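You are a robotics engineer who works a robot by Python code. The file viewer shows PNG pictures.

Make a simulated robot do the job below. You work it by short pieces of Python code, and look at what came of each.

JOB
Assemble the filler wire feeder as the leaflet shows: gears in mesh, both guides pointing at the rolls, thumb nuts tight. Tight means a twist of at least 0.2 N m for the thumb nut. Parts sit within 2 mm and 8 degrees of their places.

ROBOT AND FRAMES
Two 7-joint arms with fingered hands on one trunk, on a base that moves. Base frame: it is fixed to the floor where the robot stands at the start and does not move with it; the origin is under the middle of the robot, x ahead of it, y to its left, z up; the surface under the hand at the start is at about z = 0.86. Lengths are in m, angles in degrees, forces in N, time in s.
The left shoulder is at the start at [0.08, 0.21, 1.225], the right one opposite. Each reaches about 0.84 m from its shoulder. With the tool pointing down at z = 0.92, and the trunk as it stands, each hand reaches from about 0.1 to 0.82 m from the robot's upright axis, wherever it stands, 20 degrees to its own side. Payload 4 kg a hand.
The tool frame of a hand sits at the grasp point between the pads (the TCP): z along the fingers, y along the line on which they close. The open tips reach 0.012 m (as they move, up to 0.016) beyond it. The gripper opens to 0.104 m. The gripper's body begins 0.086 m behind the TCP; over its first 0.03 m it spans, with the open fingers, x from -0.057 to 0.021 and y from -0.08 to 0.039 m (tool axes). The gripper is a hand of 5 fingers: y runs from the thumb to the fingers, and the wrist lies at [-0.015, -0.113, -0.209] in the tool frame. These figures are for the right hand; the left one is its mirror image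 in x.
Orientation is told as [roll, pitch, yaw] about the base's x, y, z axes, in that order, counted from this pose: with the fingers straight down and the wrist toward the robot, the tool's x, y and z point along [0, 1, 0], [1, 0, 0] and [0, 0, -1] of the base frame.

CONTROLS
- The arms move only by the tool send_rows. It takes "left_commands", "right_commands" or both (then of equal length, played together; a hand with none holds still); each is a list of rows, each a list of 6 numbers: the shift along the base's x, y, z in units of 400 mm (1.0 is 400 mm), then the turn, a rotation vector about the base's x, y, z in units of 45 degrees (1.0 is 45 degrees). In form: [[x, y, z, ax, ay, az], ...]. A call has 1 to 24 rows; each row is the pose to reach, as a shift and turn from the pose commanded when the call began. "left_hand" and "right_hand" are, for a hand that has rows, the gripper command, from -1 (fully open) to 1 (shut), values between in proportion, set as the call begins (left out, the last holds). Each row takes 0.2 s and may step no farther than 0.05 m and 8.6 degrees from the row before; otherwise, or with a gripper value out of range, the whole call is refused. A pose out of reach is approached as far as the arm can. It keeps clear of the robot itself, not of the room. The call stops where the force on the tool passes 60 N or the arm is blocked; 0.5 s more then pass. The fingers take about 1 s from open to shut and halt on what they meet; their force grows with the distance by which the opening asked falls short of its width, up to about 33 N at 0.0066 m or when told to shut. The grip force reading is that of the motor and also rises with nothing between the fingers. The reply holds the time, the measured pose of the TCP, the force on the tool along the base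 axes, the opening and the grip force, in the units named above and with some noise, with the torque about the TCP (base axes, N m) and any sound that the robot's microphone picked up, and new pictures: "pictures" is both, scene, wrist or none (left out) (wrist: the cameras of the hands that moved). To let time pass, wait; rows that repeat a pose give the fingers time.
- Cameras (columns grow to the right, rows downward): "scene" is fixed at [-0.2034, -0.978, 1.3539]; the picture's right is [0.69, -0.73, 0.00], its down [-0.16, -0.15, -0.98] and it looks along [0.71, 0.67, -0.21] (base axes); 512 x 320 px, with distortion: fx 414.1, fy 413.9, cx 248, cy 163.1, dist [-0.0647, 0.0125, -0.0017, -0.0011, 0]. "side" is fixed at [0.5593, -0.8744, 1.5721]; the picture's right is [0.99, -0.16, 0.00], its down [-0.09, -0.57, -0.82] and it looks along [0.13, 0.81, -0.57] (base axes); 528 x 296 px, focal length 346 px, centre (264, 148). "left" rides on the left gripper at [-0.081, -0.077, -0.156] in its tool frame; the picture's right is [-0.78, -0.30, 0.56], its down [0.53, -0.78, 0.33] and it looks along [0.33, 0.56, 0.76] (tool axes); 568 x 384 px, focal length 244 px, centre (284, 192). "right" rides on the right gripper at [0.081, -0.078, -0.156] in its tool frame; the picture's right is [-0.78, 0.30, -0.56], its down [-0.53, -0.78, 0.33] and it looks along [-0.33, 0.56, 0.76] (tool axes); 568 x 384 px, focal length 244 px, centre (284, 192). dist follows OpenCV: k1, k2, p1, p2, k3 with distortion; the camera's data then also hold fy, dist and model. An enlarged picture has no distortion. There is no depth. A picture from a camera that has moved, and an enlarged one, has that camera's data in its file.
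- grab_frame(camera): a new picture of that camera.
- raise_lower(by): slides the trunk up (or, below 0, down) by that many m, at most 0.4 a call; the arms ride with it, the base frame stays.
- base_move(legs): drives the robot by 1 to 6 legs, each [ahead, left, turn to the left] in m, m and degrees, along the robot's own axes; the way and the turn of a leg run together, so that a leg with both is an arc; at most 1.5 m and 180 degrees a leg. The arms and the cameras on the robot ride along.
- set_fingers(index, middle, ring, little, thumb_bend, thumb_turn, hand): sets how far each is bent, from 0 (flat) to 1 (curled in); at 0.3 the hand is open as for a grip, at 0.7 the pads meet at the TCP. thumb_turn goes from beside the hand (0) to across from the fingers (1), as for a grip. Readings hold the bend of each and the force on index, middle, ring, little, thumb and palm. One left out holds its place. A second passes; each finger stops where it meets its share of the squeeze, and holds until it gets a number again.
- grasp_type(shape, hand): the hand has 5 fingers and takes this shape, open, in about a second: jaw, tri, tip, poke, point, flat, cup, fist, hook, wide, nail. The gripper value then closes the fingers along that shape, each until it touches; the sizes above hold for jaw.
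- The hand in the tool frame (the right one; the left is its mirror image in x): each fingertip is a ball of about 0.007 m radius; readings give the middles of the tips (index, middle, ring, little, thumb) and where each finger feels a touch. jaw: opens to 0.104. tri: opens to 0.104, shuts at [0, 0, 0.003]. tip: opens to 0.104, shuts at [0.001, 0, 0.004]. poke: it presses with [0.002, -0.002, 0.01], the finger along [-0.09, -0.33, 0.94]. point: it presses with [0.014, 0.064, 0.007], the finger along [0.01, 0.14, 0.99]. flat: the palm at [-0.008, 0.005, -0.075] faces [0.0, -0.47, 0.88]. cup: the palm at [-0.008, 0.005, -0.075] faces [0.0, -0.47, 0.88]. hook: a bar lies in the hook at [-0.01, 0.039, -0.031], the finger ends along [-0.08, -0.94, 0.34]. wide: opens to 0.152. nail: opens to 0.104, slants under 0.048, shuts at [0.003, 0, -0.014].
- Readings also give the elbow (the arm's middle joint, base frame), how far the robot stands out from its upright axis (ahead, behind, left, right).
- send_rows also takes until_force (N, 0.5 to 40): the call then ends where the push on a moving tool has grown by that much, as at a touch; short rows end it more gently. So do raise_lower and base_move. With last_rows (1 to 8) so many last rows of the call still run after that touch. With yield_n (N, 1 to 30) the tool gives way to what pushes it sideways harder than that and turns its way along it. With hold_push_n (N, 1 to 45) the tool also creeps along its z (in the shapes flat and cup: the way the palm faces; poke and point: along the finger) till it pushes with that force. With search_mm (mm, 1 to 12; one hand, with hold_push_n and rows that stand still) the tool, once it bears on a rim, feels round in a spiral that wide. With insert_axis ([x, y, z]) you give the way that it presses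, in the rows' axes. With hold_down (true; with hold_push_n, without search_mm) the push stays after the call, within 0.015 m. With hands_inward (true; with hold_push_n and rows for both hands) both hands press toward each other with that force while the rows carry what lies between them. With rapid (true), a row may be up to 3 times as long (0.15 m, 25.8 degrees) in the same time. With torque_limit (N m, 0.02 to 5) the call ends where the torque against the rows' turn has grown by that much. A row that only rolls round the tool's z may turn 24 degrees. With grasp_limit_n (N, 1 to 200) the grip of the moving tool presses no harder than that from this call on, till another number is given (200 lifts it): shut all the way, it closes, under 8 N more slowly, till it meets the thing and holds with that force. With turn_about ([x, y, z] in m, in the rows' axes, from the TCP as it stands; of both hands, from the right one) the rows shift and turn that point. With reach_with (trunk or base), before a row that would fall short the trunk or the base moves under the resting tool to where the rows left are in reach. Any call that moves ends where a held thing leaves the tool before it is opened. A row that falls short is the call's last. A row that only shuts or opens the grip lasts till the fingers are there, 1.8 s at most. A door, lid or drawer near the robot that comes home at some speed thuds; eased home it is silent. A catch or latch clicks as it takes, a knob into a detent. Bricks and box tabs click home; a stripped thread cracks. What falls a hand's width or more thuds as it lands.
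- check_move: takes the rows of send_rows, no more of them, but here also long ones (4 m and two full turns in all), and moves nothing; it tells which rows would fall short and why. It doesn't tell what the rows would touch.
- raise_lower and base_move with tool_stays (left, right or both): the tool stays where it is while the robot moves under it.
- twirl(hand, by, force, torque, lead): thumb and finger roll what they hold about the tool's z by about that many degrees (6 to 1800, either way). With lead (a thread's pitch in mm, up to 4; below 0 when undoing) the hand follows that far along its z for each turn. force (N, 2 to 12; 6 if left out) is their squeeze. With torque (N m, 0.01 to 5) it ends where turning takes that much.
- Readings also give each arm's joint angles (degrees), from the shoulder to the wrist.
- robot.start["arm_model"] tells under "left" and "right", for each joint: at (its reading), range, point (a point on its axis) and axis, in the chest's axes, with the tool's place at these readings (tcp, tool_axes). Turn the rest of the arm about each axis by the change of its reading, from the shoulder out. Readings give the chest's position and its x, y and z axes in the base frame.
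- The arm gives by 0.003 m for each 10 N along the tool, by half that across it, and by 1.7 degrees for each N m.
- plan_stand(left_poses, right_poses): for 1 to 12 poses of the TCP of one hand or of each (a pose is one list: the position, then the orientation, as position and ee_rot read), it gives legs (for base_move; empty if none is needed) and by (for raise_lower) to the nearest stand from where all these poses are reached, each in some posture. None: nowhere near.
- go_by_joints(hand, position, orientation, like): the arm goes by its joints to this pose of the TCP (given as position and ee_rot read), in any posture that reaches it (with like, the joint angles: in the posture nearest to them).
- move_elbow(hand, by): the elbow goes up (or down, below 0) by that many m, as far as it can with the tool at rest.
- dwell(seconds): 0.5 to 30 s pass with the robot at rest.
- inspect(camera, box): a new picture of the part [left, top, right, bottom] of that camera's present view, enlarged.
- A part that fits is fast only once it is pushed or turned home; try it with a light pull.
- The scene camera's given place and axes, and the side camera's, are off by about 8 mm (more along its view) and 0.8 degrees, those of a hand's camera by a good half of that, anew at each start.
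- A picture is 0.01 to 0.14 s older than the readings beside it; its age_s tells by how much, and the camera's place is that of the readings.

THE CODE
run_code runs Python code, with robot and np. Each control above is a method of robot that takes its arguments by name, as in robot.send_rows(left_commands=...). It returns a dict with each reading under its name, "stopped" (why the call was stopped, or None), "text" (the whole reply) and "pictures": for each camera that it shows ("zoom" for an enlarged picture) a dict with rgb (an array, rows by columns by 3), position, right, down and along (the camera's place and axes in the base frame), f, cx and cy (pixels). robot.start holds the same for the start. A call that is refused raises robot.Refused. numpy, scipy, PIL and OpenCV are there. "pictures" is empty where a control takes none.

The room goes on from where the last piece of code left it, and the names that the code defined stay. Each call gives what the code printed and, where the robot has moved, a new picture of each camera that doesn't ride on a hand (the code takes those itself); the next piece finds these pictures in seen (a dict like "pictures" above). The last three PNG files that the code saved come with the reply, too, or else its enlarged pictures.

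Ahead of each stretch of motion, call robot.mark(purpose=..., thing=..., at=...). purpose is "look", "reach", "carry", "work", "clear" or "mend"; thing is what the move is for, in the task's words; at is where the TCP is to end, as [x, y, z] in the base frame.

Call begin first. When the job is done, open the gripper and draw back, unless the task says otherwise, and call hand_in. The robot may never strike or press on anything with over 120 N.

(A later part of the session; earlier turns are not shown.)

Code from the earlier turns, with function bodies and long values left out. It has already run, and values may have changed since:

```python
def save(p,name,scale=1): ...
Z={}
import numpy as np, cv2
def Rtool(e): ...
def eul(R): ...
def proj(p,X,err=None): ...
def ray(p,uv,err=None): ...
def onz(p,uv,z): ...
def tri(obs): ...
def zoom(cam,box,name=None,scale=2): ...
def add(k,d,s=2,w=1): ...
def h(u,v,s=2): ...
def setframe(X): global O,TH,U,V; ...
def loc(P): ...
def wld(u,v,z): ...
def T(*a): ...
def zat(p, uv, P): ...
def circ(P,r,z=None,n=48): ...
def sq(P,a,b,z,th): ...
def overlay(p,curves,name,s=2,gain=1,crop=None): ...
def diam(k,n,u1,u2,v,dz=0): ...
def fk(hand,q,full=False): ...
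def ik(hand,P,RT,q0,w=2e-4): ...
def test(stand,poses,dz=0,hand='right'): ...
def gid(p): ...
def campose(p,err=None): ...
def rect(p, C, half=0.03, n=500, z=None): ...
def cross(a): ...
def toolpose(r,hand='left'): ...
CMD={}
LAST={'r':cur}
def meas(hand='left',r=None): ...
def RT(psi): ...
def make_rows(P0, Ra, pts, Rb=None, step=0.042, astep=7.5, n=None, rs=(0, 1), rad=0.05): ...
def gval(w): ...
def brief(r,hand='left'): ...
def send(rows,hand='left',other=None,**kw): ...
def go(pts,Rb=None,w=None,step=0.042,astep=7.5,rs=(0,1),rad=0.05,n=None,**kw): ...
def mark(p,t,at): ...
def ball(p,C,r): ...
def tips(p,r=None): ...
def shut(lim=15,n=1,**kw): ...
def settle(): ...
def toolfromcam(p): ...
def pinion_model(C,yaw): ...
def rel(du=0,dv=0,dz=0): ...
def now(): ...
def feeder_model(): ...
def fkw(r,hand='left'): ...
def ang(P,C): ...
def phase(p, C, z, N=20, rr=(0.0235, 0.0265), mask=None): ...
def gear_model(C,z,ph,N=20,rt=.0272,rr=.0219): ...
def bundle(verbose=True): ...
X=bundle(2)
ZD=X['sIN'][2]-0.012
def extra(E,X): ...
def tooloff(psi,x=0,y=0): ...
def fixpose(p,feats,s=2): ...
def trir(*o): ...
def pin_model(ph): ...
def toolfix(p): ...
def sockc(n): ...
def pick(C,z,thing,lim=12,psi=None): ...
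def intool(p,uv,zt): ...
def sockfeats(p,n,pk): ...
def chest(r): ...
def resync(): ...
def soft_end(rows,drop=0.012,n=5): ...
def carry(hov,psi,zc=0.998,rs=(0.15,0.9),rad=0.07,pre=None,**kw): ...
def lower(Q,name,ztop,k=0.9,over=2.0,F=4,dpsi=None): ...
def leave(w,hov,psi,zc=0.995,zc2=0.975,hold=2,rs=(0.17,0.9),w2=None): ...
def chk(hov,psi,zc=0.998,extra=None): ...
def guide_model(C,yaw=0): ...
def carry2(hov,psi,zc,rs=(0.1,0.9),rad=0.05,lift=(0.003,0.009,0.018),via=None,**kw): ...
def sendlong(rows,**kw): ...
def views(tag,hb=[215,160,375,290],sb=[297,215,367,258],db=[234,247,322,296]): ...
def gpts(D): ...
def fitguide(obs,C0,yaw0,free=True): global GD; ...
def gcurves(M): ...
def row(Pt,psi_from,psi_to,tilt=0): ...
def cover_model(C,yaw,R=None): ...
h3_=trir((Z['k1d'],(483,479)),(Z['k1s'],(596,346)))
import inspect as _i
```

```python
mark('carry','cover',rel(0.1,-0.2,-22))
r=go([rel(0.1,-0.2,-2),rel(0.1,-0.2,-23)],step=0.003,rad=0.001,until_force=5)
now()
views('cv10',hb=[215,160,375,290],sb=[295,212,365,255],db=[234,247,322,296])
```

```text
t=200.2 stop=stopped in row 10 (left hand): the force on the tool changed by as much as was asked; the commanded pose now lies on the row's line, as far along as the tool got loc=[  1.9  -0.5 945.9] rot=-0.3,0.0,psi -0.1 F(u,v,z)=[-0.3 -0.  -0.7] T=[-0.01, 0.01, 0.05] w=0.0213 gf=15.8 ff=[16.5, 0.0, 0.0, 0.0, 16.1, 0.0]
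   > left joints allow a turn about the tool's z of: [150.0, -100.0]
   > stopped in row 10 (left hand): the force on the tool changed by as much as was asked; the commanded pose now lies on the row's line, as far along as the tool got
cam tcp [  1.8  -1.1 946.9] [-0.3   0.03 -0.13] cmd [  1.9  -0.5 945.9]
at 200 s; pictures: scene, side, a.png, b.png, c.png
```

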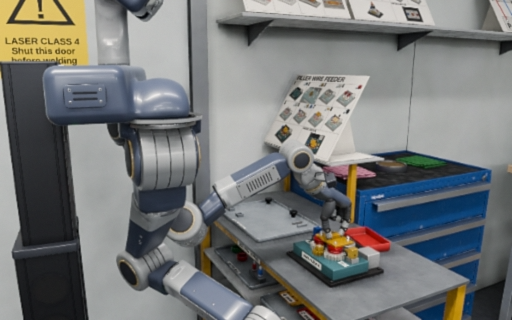

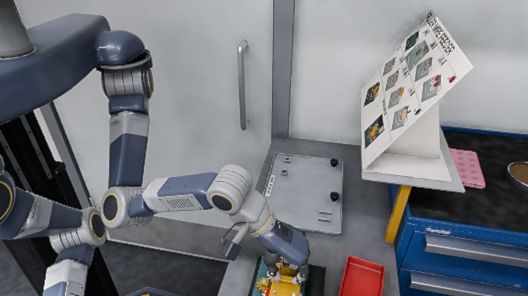

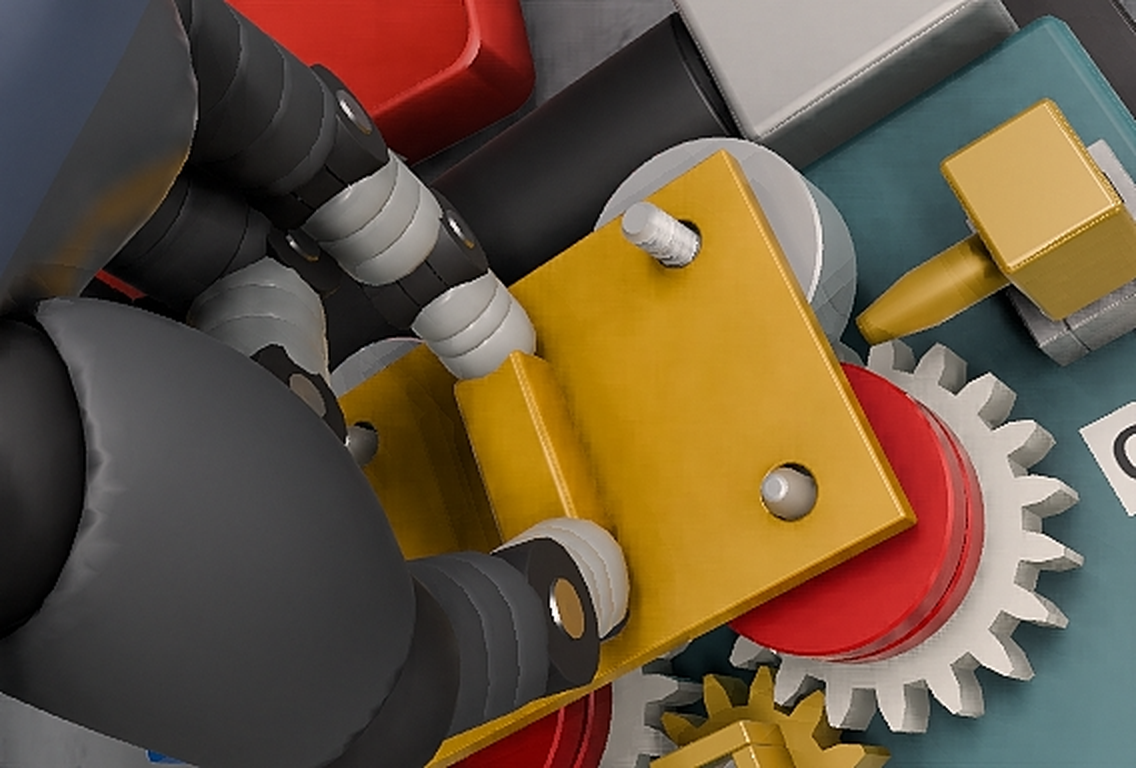

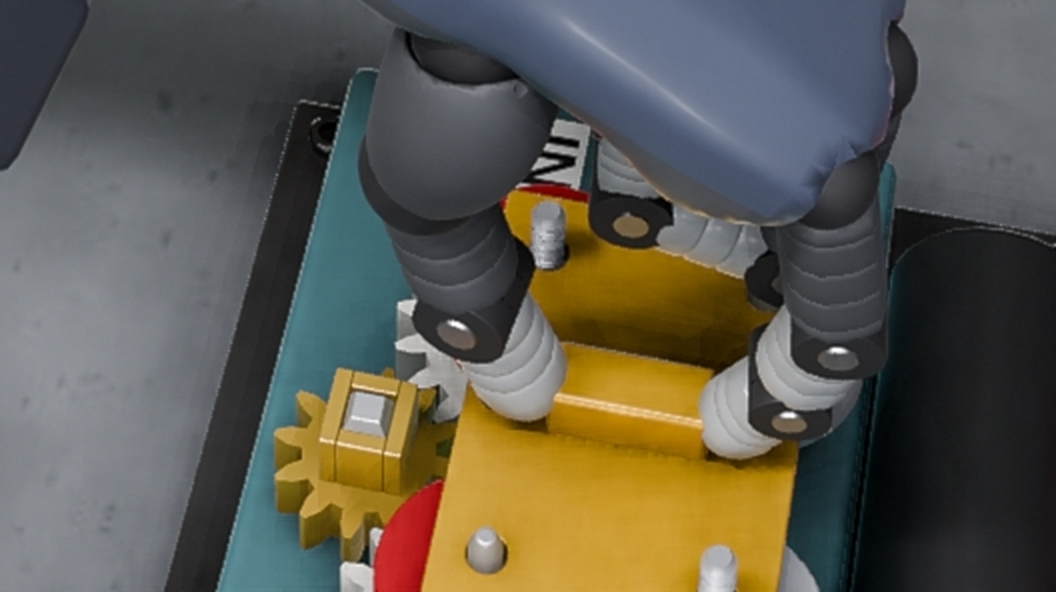

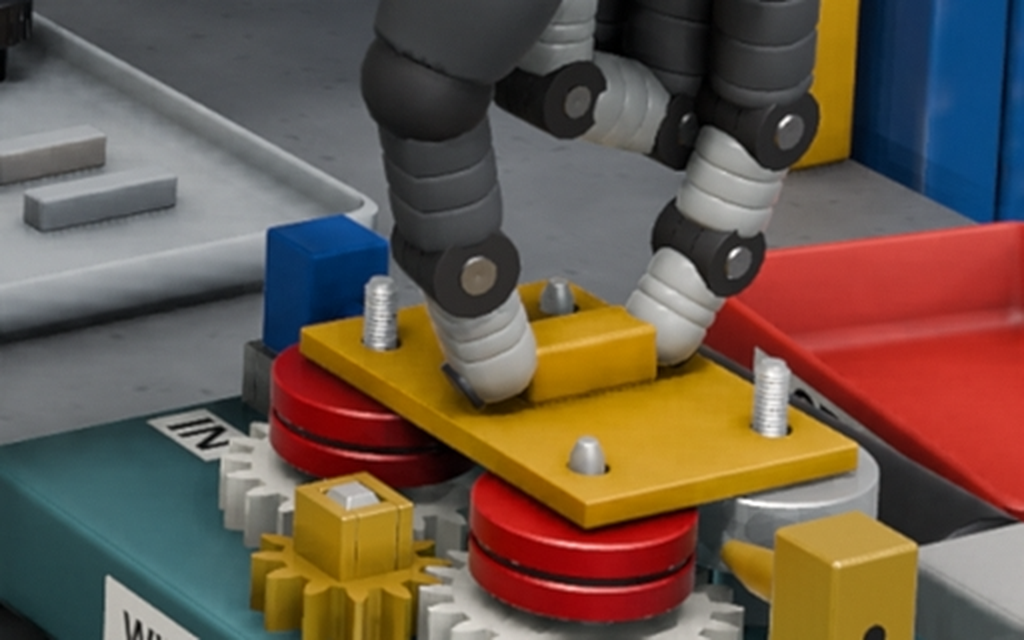

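```python
a=trir((Z['cv10'],(915,517)),(Z['cv10s'],(584,506)))
b=trir((Z['cv10'],(724,150)),(Z['cv10s'],(857,449)))
c=trir((Z['cv10'],(790,491)),(Z['cv10s'],(588,469)),(Z['cv10d'],(486,554)))
d=trir((Z['cv10'],(636,220)),(Z['cv10s'],(771,363)),(Z['cv10d'],(718,559)))
print(ZD+0.0325)
ps=robot.grab_frame(camera='side')['pictures']['side']; ps['cam']='side'
pc=robot.grab_frame(camera='scene')['pictures']['scene']; pc['cam']='scene'
print(proj(ps,X['nutA']),proj(ps,X['nutB']),proj(pc,X['nutA']),proj(pc,X['nutB']))
Z['nd']=zoom('side',[290,152,378,208],'b.png')
Z['ns']=zoom('scene',[250,185,318,228],'c.png')
```

```text
tri [-28.7 -42.7 932.6] [array([-0.2,  2. ]), array([ 1.4, -0. ])]
tri [ 29.9 -41.8 931.4] [array([0.1, 1.5]), array([ 1.2, -0.4])]
tri [-18.8 -30.2 932.6] [array([1.3, 1.9]), array([ 0.5, -0.5]), array([ 1.1, -0. ])]
tri [ 19.8 -30.2 944.7] [array([1.6, 1.4]), array([ 1.1, -0.3]), array([ 0.6, -1.1])]
0.9312462512735782
[334.686  194.3447] [334.474  160.6317] [293.4296 210.9494] [268.4431 198.1231]
at 200 s; pictures: b.png, c.png
```

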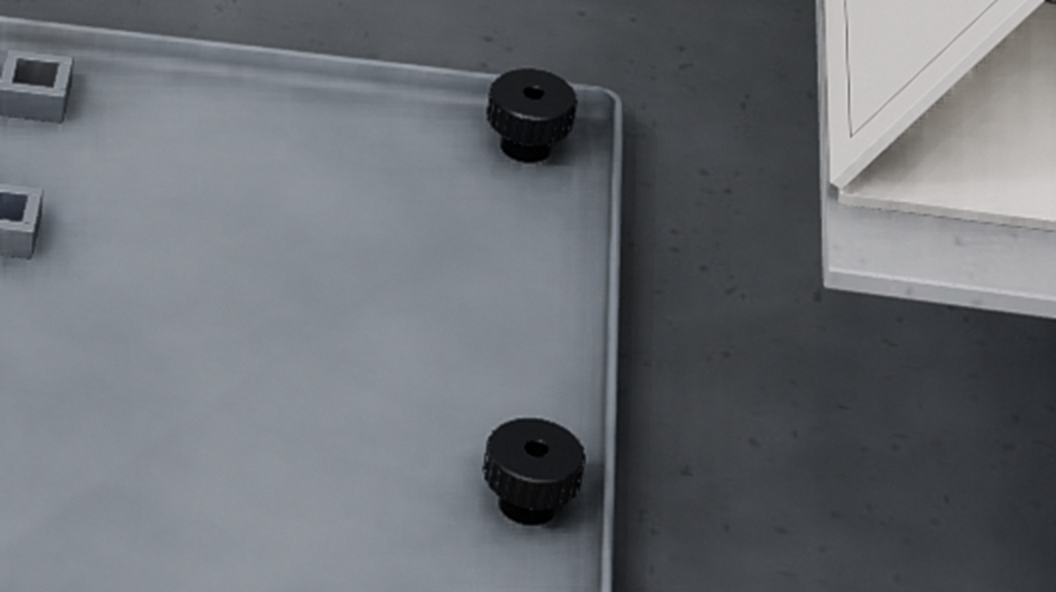

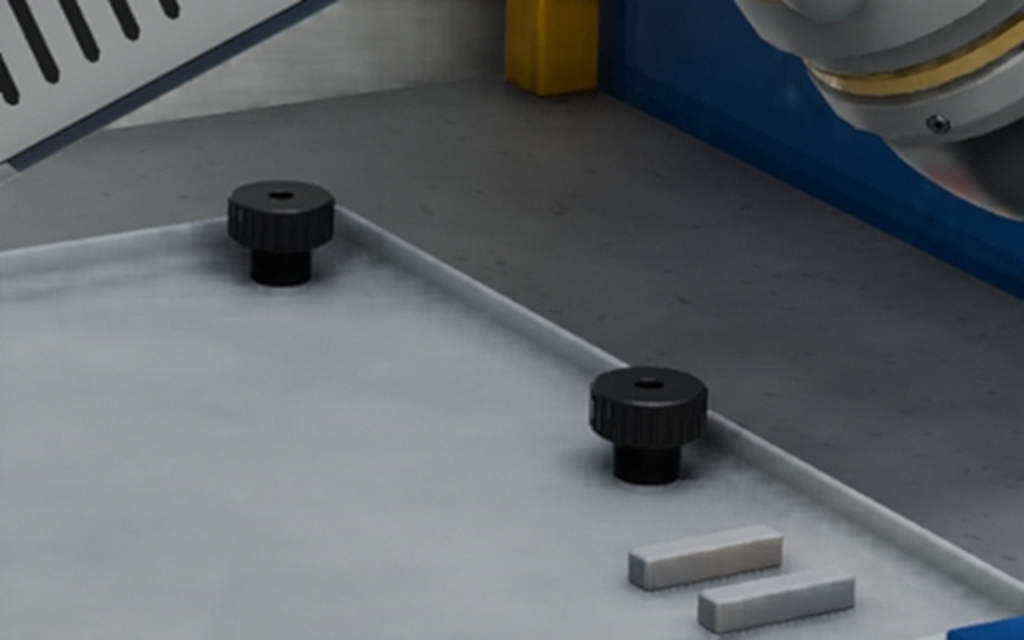

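```python
A=trir((Z['nd'],(536,448)),(Z['ns'],(649,383)))
B=trir((Z['nd'],(533,92)),(Z['ns'],(281,194)))
# rim: a point on rear rim top in the side view, matched to the scene-view rim line
for z in (0.866,0.868,0.870,0.872):
    print(z,np.round(loc(onz(Z['nd'],(612,330),z))*1000,1),np.round(loc(onz(Z['ns'],(500,298),z))*1000,1))
hov=np.r_[X['nutA'][:2],0.902]+0.001*U
P=CMD['left'][0]
rows=make_rows(*CMD['left'],[[P[0],P[1],0.99],[hov[0],hov[1],0.95],hov],RT(0),rad=0.055,step=0.045)
print(len(rows),robot.check_move(left_commands=rows)['text'].split('\n')[0])
```

```text
tri [ 89.9 340.6 884.9] [array([0., 0.]), array([-0., -0.])]
tri [ 81.7 502.5 885.2] [array([0.1, 0.1]), array([-0.1, -0.1])]
0.866 [272.4 317.2 866. ] [113.9 235.  866. ]
0.868 [271.7 315.1 868. ] [110.9 230.8 868. ]
0.87 [271.1 313.  870. ] [107.9 226.6 870. ]
0.872 [270.4 310.9 872. ] [104.8 222.4 872. ]
12 every row is in reach
at 200 s; pictures: scene, side
```

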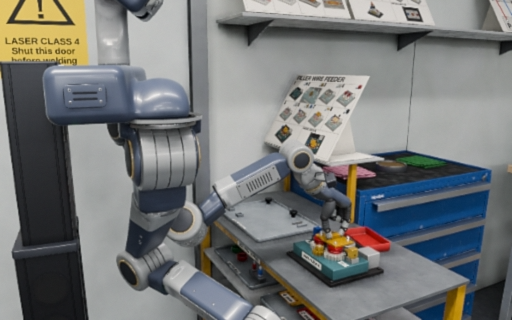

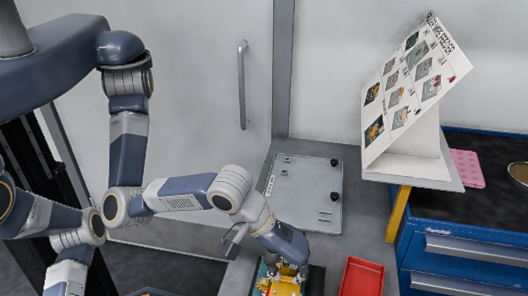

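```python
for z in (0.866,0.868,0.870,0.872,0.874):
    print(z,np.round(loc(onz(Z['nd'],h(612,330),z))*1000,1),np.round(loc(onz(Z['ns'],h(500,298),z))*1000,1))
```

```text
0.866 [110.7 417.3 866. ] [118.9 456.6 866. ]
0.868 [110.5 414.9 868. ] [115.9 451.4 868. ]
0.87 [110.3 412.5 870. ] [112.9 446.3 870. ]
0.872 [110.1 410.1 872. ] [109.8 441.2 872. ]
0.874 [109.9 407.7 874. ] [106.8 436.1 874. ]
at 200 s; pictures: none, as the robot has not moved
```

```python
resync()
CMD['left']=(CMD['left'][0],meas()[1] if False else CMD['left'][1])
hov=np.r_[X['nutA'][:2],0.902]+0.0005*U
mark('reach','thumb nut',hov)
r=leave(0.040,hov,0,zc=0.988,zc2=0.950)
now()
views('nA',hb=[215,160,375,290],sb=[262,185,330,228],db=[290,165,378,221])
```

```text
t=205.6 stop=None loc=[ 89.2 339.5 902.5] rot=0.1,0.0,psi -0.2 F(u,v,z)=[ 0.4 -0.1 -0.4] T=[-0.01, -0.01, 0.0] w=0.0405 gf=0.1 ff=[0.0, 0.1, 0.0, 0.1, 0.0, 0.1]
   > left joints allow a turn about the tool's z of: [90.0, -120.0]
cam tcp [ 89.3 339.9 902.1] [ 0.12 -0.04 -0.1 ] cmd [ 90.3 340.5 902. ]
at 206 s; pictures: scene, side, a.png, b.png, c.png
```

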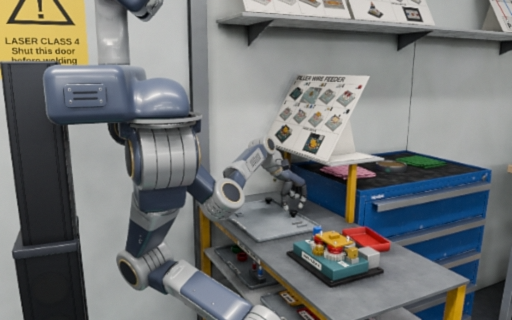

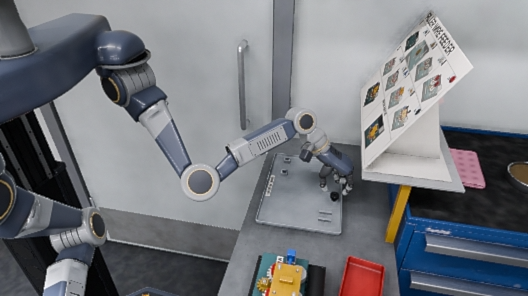

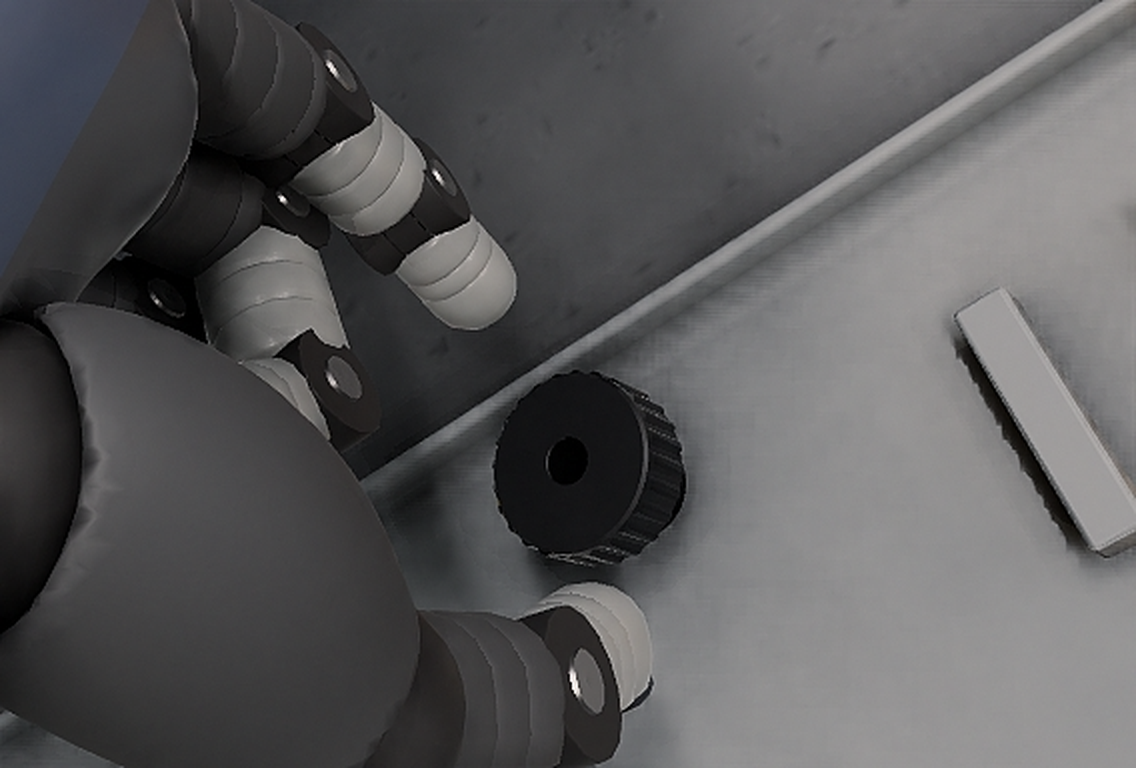

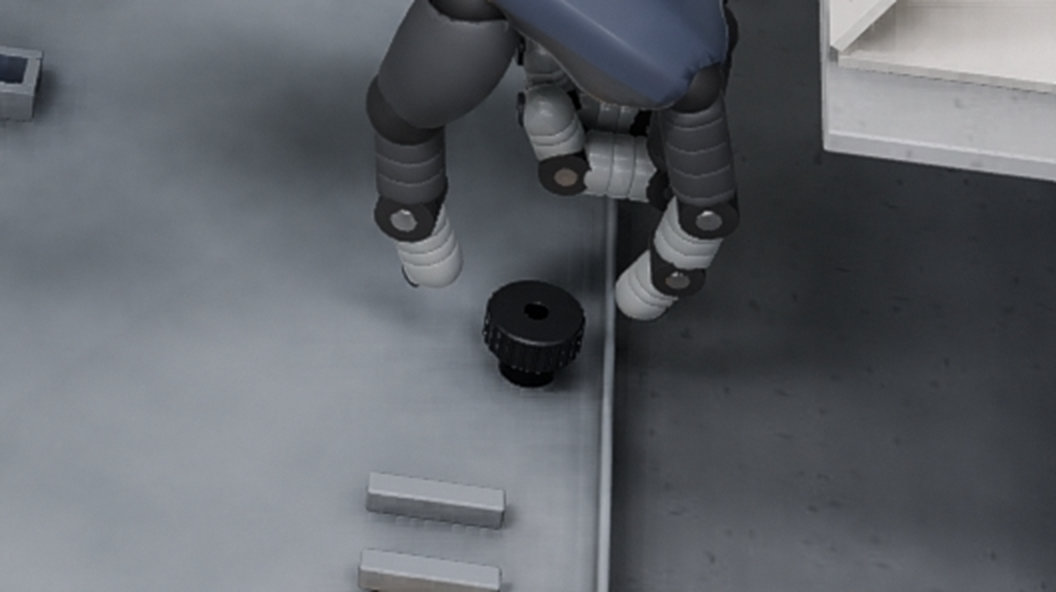

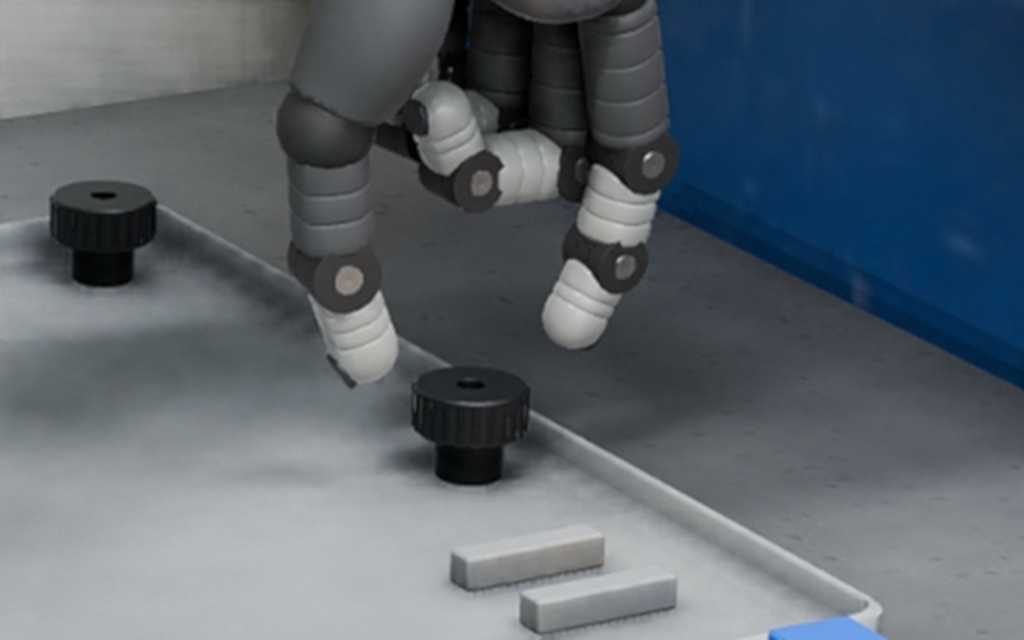

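```python
N=trir((Z['nA'],(567,460)),(Z['nAd'],(536,311)),(Z['nAs'],(470,384)))
I=trir((Z['nAd'],(641,295)),(Z['nAs'],(573,320)))
T=trir((Z['nAd'],(436,262)),(Z['nAs'],(367,351)))
print('mid',np.round(loc((I+T)/2)*1000,1),'nut',np.round(loc(X['nutA'])*1000,1), LAST['r']['left_fingertips'])
print(np.round(loc(onz(Z['nA'],h(567,460),0.885))*1000,1))
```

```text
tri [ 89.8 340.2 884.9] [array([-0.5,  0.9]), array([-0.2,  0.2]), array([ 0.7, -0.2])]
tri [116.7 340.  896.3] [array([0.1, 0.1]), array([-0.1, -0.1])]
tri [ 61.6 340.3 897.2] [array([0.2, 0.5]), array([-0.5, -0.5])]
mid [ 89.1 340.2 896.8] nut [ 89.8 340.5 885. ] [[0.0002, 0.0274, 0.0042], [0.0086, -0.0046, -0.0462], [0.0246, -0.0068, -0.0551], [0.0365, -0.0077, -0.0626], [0.0001, -0.0276, 0.0027]]
[ 89.9 339.9 885. ]
at 206 s; pictures: none, as the robot has not moved
```

```python
G=rel(0.2,-0.2,0)
pick(G,0.8858,'thumb nut',lim=10)
views('nA2',hb=[215,160,375,290],sb=[262,185,330,228],db=[290,165,378,221])
```

```text
t=207.1 stop=None loc=[ 89.7 340.1 885.1] rot=0.1,0.0,psi -0.2 F(u,v,z)=[-0.3 -0.3  0. ] T=[0.0, 0.03, 0.02] w=0.0405 gf=0.1 ff=[0.0, 0.0, 0.1, 0.0, 0.0, 0.0]
   > left joints allow a turn about the tool's z of: [90.0, -120.0]
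t=208.8 stop=None loc=[ 91.7 340.7 886.6] rot=0.1,-0.1,psi -0.2 F(u,v,z)=[ 1.3 -0.6  1.5] T=[0.0, -0.04, 0.07] w=0.0228 gf=9.9 ff=[10.6, 0.0, 0.1, 0.1, 8.2, 0.1]
   > left joints allow a turn about the tool's z of: [90.0, -120.0]
[[0.0003, 0.0204, 0.0043], [0.0084, -0.0037, -0.0508], [0.0254, -0.0076, -0.0593], [0.0347, -0.0079, -0.0651], [-0.0005, -0.0143, 0.0022]] [[-0.0019, 0.0175, 0.006], None, None, None, [0.0005, -0.0105, 0.0031]]
cam tcp [ 89.6 339.7 886.1] [ 0.18 -0.12 -0.16] cmd [ 90.5 340.3 885.8]
at 209 s; pictures: scene, side, a.png, b.png, c.png
```

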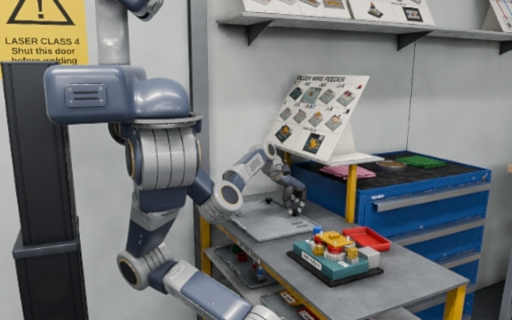

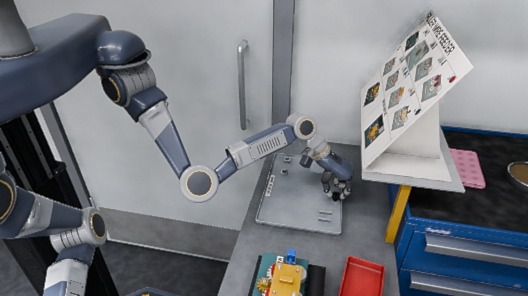

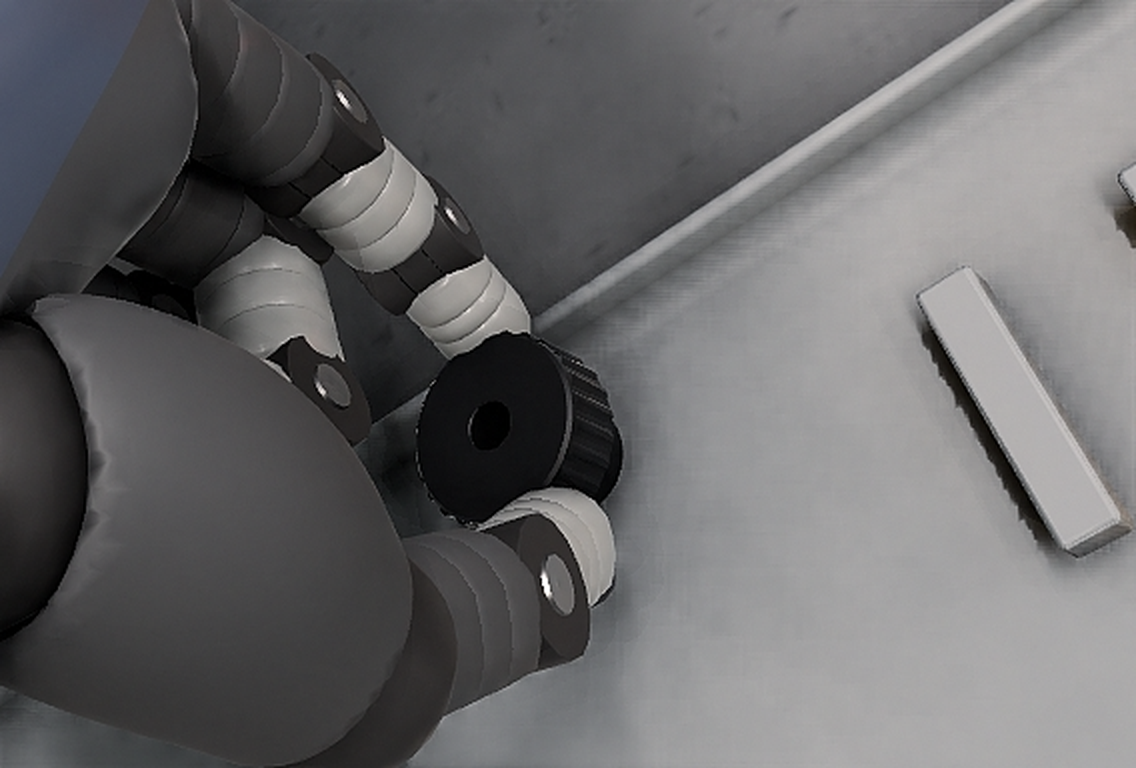

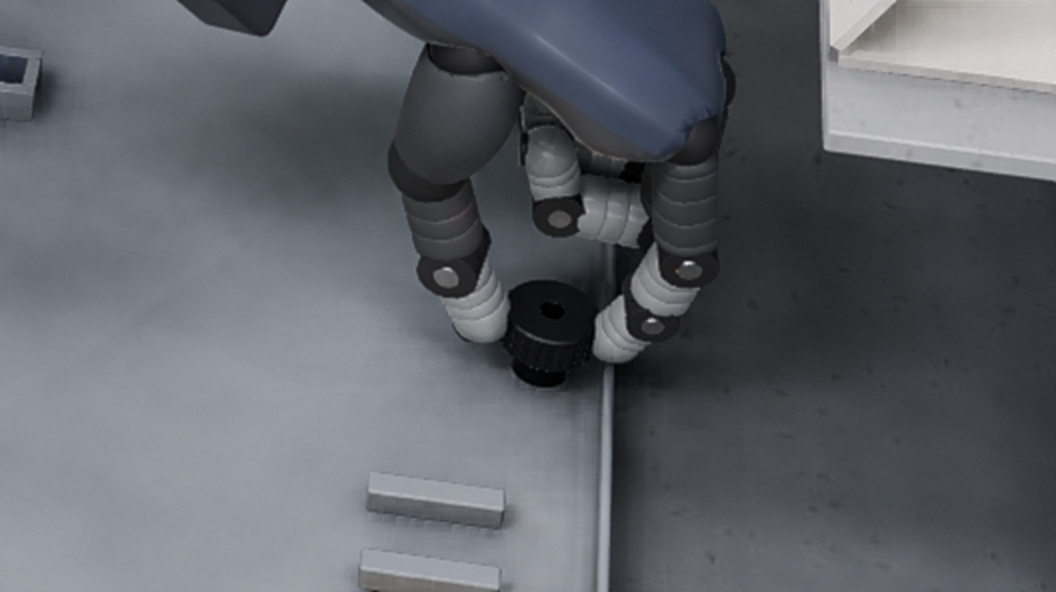

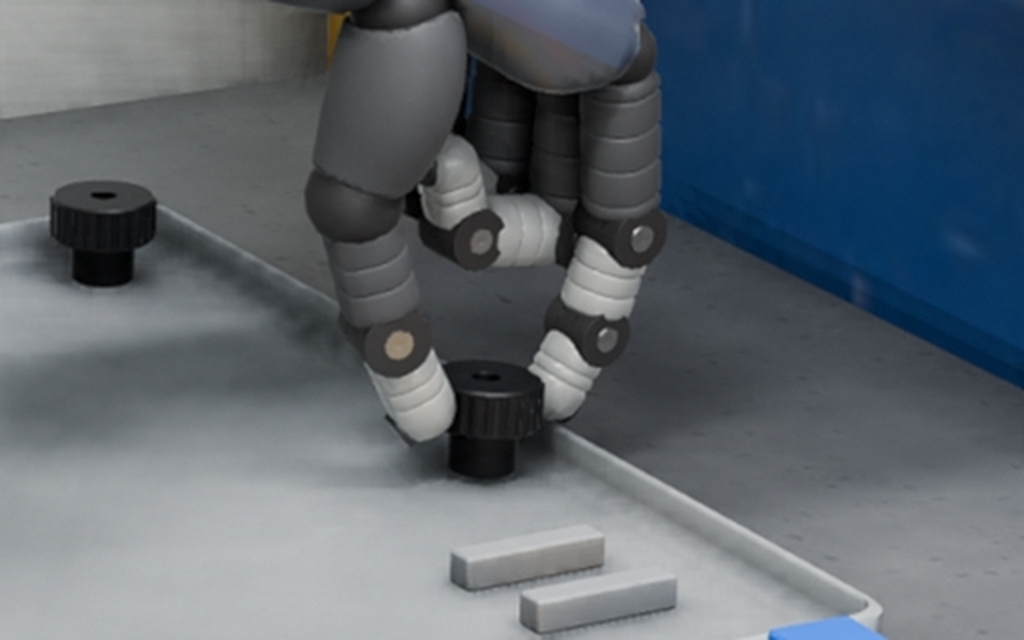

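```python
hov=np.r_[X['P4'][:2],0.972]+0.0*U
mark('carry','thumb nut',hov)
r=carry2(hov,0,0.940,via=[wld(0.040,0.14,0.992)])
print(r['left_fingertips'])
now()
views('nA3',hb=[215,160,375,290],sb=[305,208,365,246],db=[245,250,321,296])
```

```text
t=213.6 stop=None loc=[ 17.4 -31.4 970.6] rot=0.2,0.0,psi -0.2 F(u,v,z)=[ 0.5 -1.2  0.1] T=[-0.02, 0.0, -0.03] w=0.0226 gf=10.3 ff=[8.8, 0.0, 0.1, 0.0, 8.7, 0.0]
   > left joints allow a turn about the tool's z of: [130.0, -80.0]
[[0.0, 0.0199, 0.004], [0.0087, -0.0021, -0.0596], [0.0249, -0.0048, -0.0642], [0.0373, -0.0063, -0.0711], [-0.0005, -0.0161, 0.0014]]
cam tcp [ 17.7 -31.5 972.1] [ 0.15  0.04 -0.08] cmd [ 19.5 -30.  972. ]
at 214 s; pictures: scene, side, a.png, b.png, c.png
```

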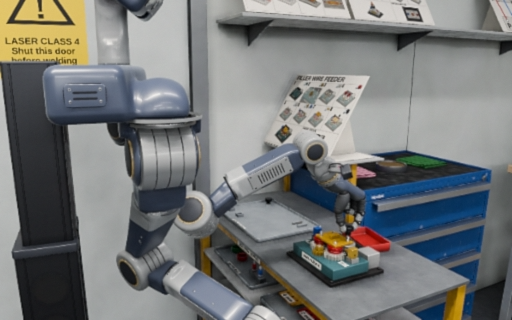

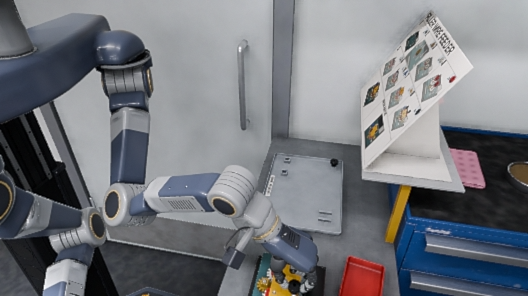

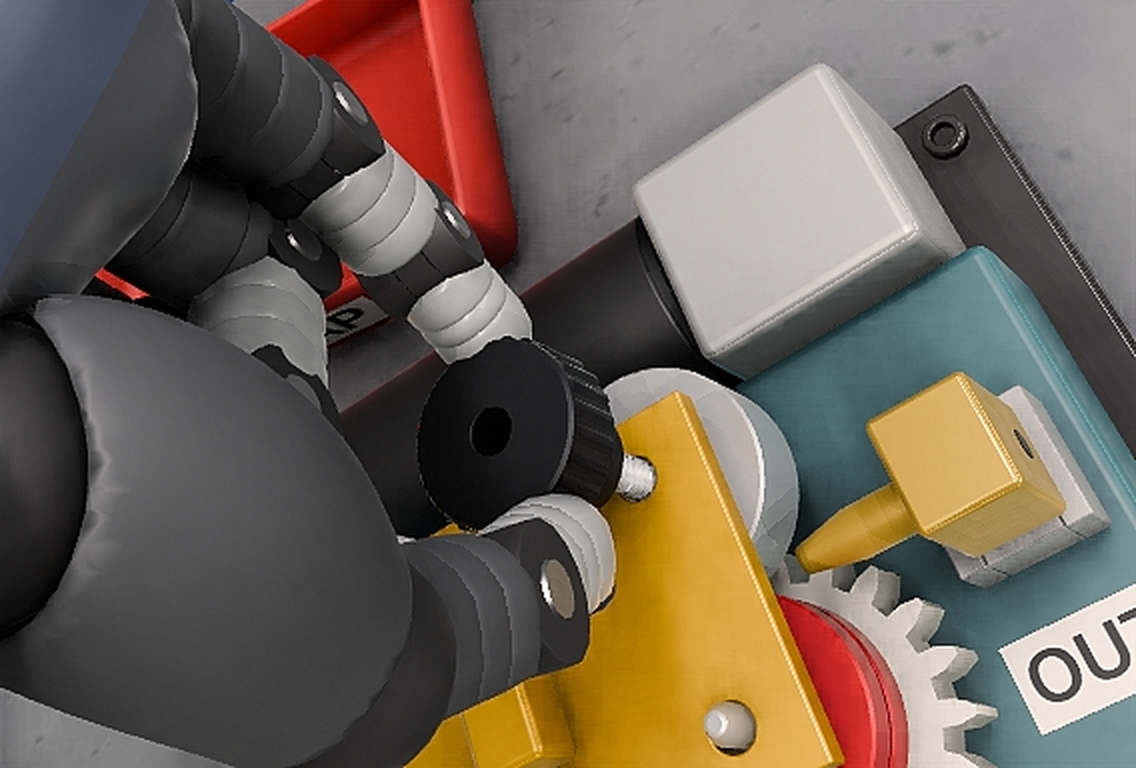

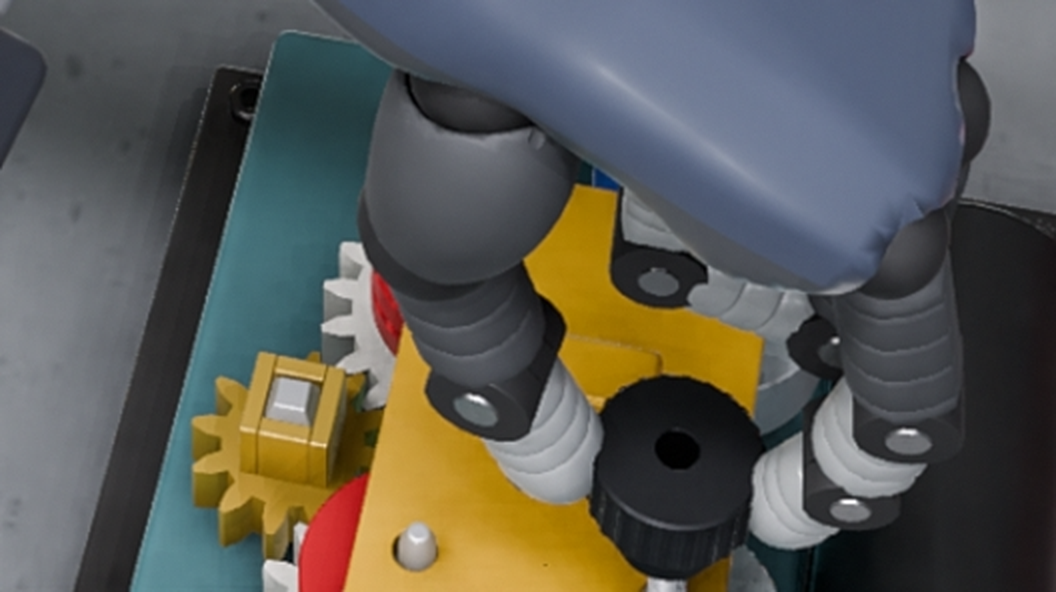

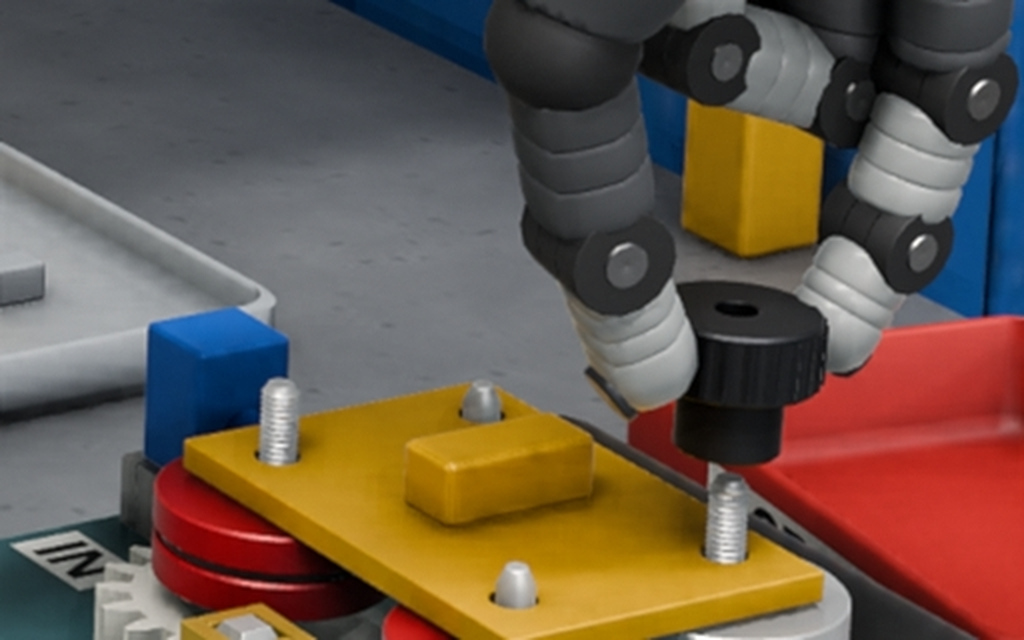

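```python
Q=trir((Z['nA3d'],(678,449)),(Z['nA3s'],(736,309)))
Q2=trir((Z['nA3'],(491,431)),(Z['nA3d'],(678,449)),(Z['nA3s'],(736,309)))
print('P4 in scene',(proj(Z['nA3s'],X['P4'])+0.5)*2-0.5,'P3',(proj(Z['nA3s'],X['P3'])+0.5)*2-0.5,(proj(Z['nA3d'],X['P3'])+0.5)*2-0.5,(proj(Z['nA3'],X['P3'])+0.5)*2-0.5)
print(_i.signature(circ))
def nutc(Q,a=np.array([0,0,1.])):
    a=a/np.linalg.norm(a); e1=np.cross(a,U); e1/=np.linalg.norm(e1); e2=np.cross(a,e1); t=np.linspace(0,2*np.pi,60)[:,None]
    c=lambda d,r: Q-a*d+r*(np.cos(t)*e1+np.sin(t)*e2)
    return [c(0,0.0133),c(0,0.0033),c(0.012,0.0133),c(0.022,0.007)]
st=[(np.array([X['P4'],X['P4']-[0,0,0.013]]),(255,0,0)),(np.array([X['P3'],X['P3']-[0,0,0.006]]),(255,0,0))]
overlay(Z['nA3s'],nutc(Q)+st,'c.png',s=4,gain=1.8,crop=(1150,450,1850,1200))
overlay(Z['nA3d'],nutc(Q)+st,'b.png',s=4,gain=1.8,crop=(700,600,1700,1184))
overlay(Z['nA3'],nutc(Q)+st,'a.png',s=4,gain=1.8,crop=(700,550,1700,1536))
```

```text
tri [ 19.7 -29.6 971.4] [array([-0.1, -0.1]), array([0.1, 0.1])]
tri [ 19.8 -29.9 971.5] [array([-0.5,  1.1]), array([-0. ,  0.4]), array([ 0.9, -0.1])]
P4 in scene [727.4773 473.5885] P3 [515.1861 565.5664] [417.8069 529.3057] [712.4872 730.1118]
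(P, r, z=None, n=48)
at 214 s; pictures: c.png, b.png, a.png
```

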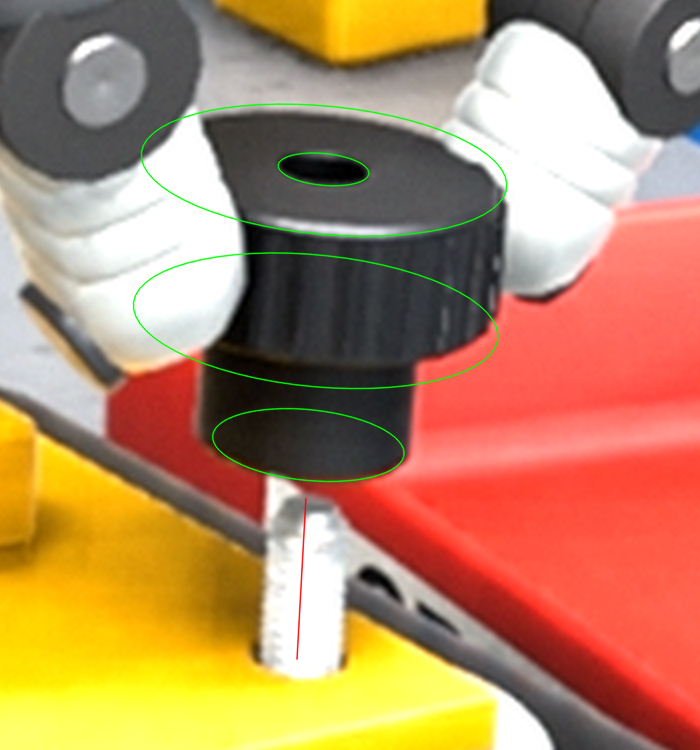

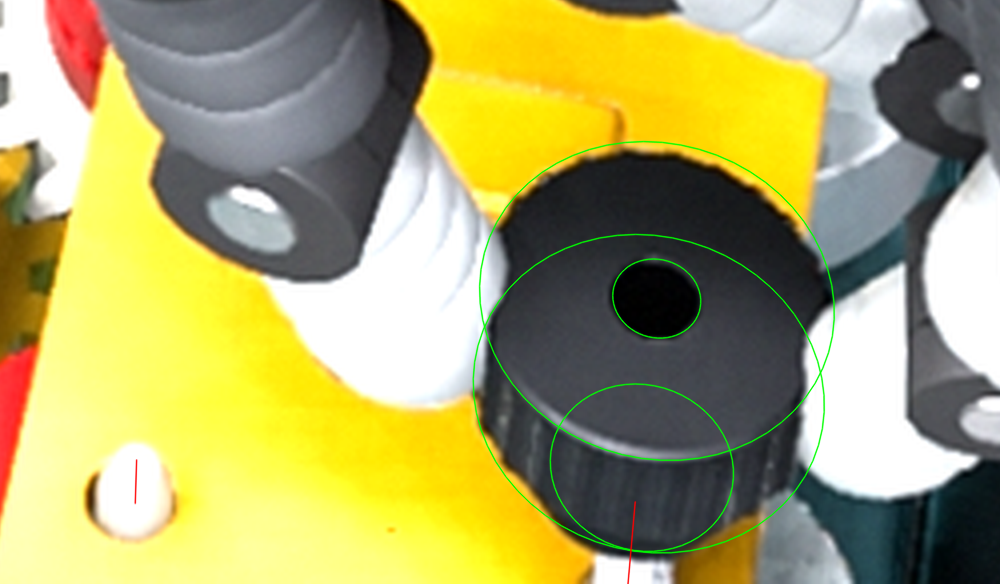

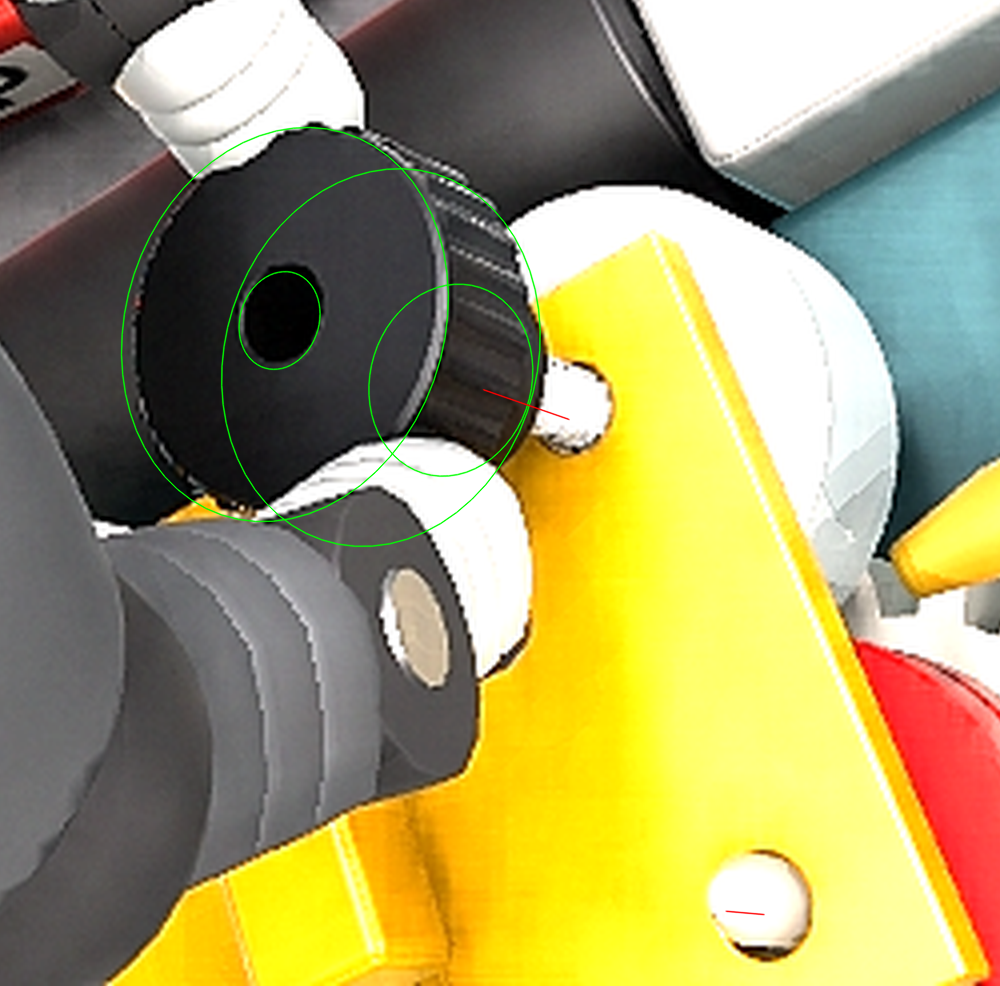

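```python
mark('carry','thumb nut',rel(-0.6,-0.7,-6))
r=go([rel(-0.6,-0.7,-3.5)],step=0.002,until_force=3)
now()
views('nA4',hb=[215,160,375,290],sb=[325,220,365,245],db=[270,262,326,296])
```

```text
t=214.5 stop=None loc=[ 18.6 -31.3 967.9] rot=0.2,0.1,psi -0.2 F(u,v,z)=[-0.4  0.6  0.5] T=[-0.02, 0.0, 0.0] w=0.0226 gf=9.8 ff=[8.7, 0.0, 0.0, 0.1, 8.8, 0.0]
   > left joints allow a turn about the tool's z of: [130.0, -80.0]
cam tcp [ 19.7 -32.2 967.8] [ 0.1  -0.06 -0.13] cmd [ 18.9 -30.7 968.5]
at 214 s; pictures: scene, side, a.png, b.png, c.png
```

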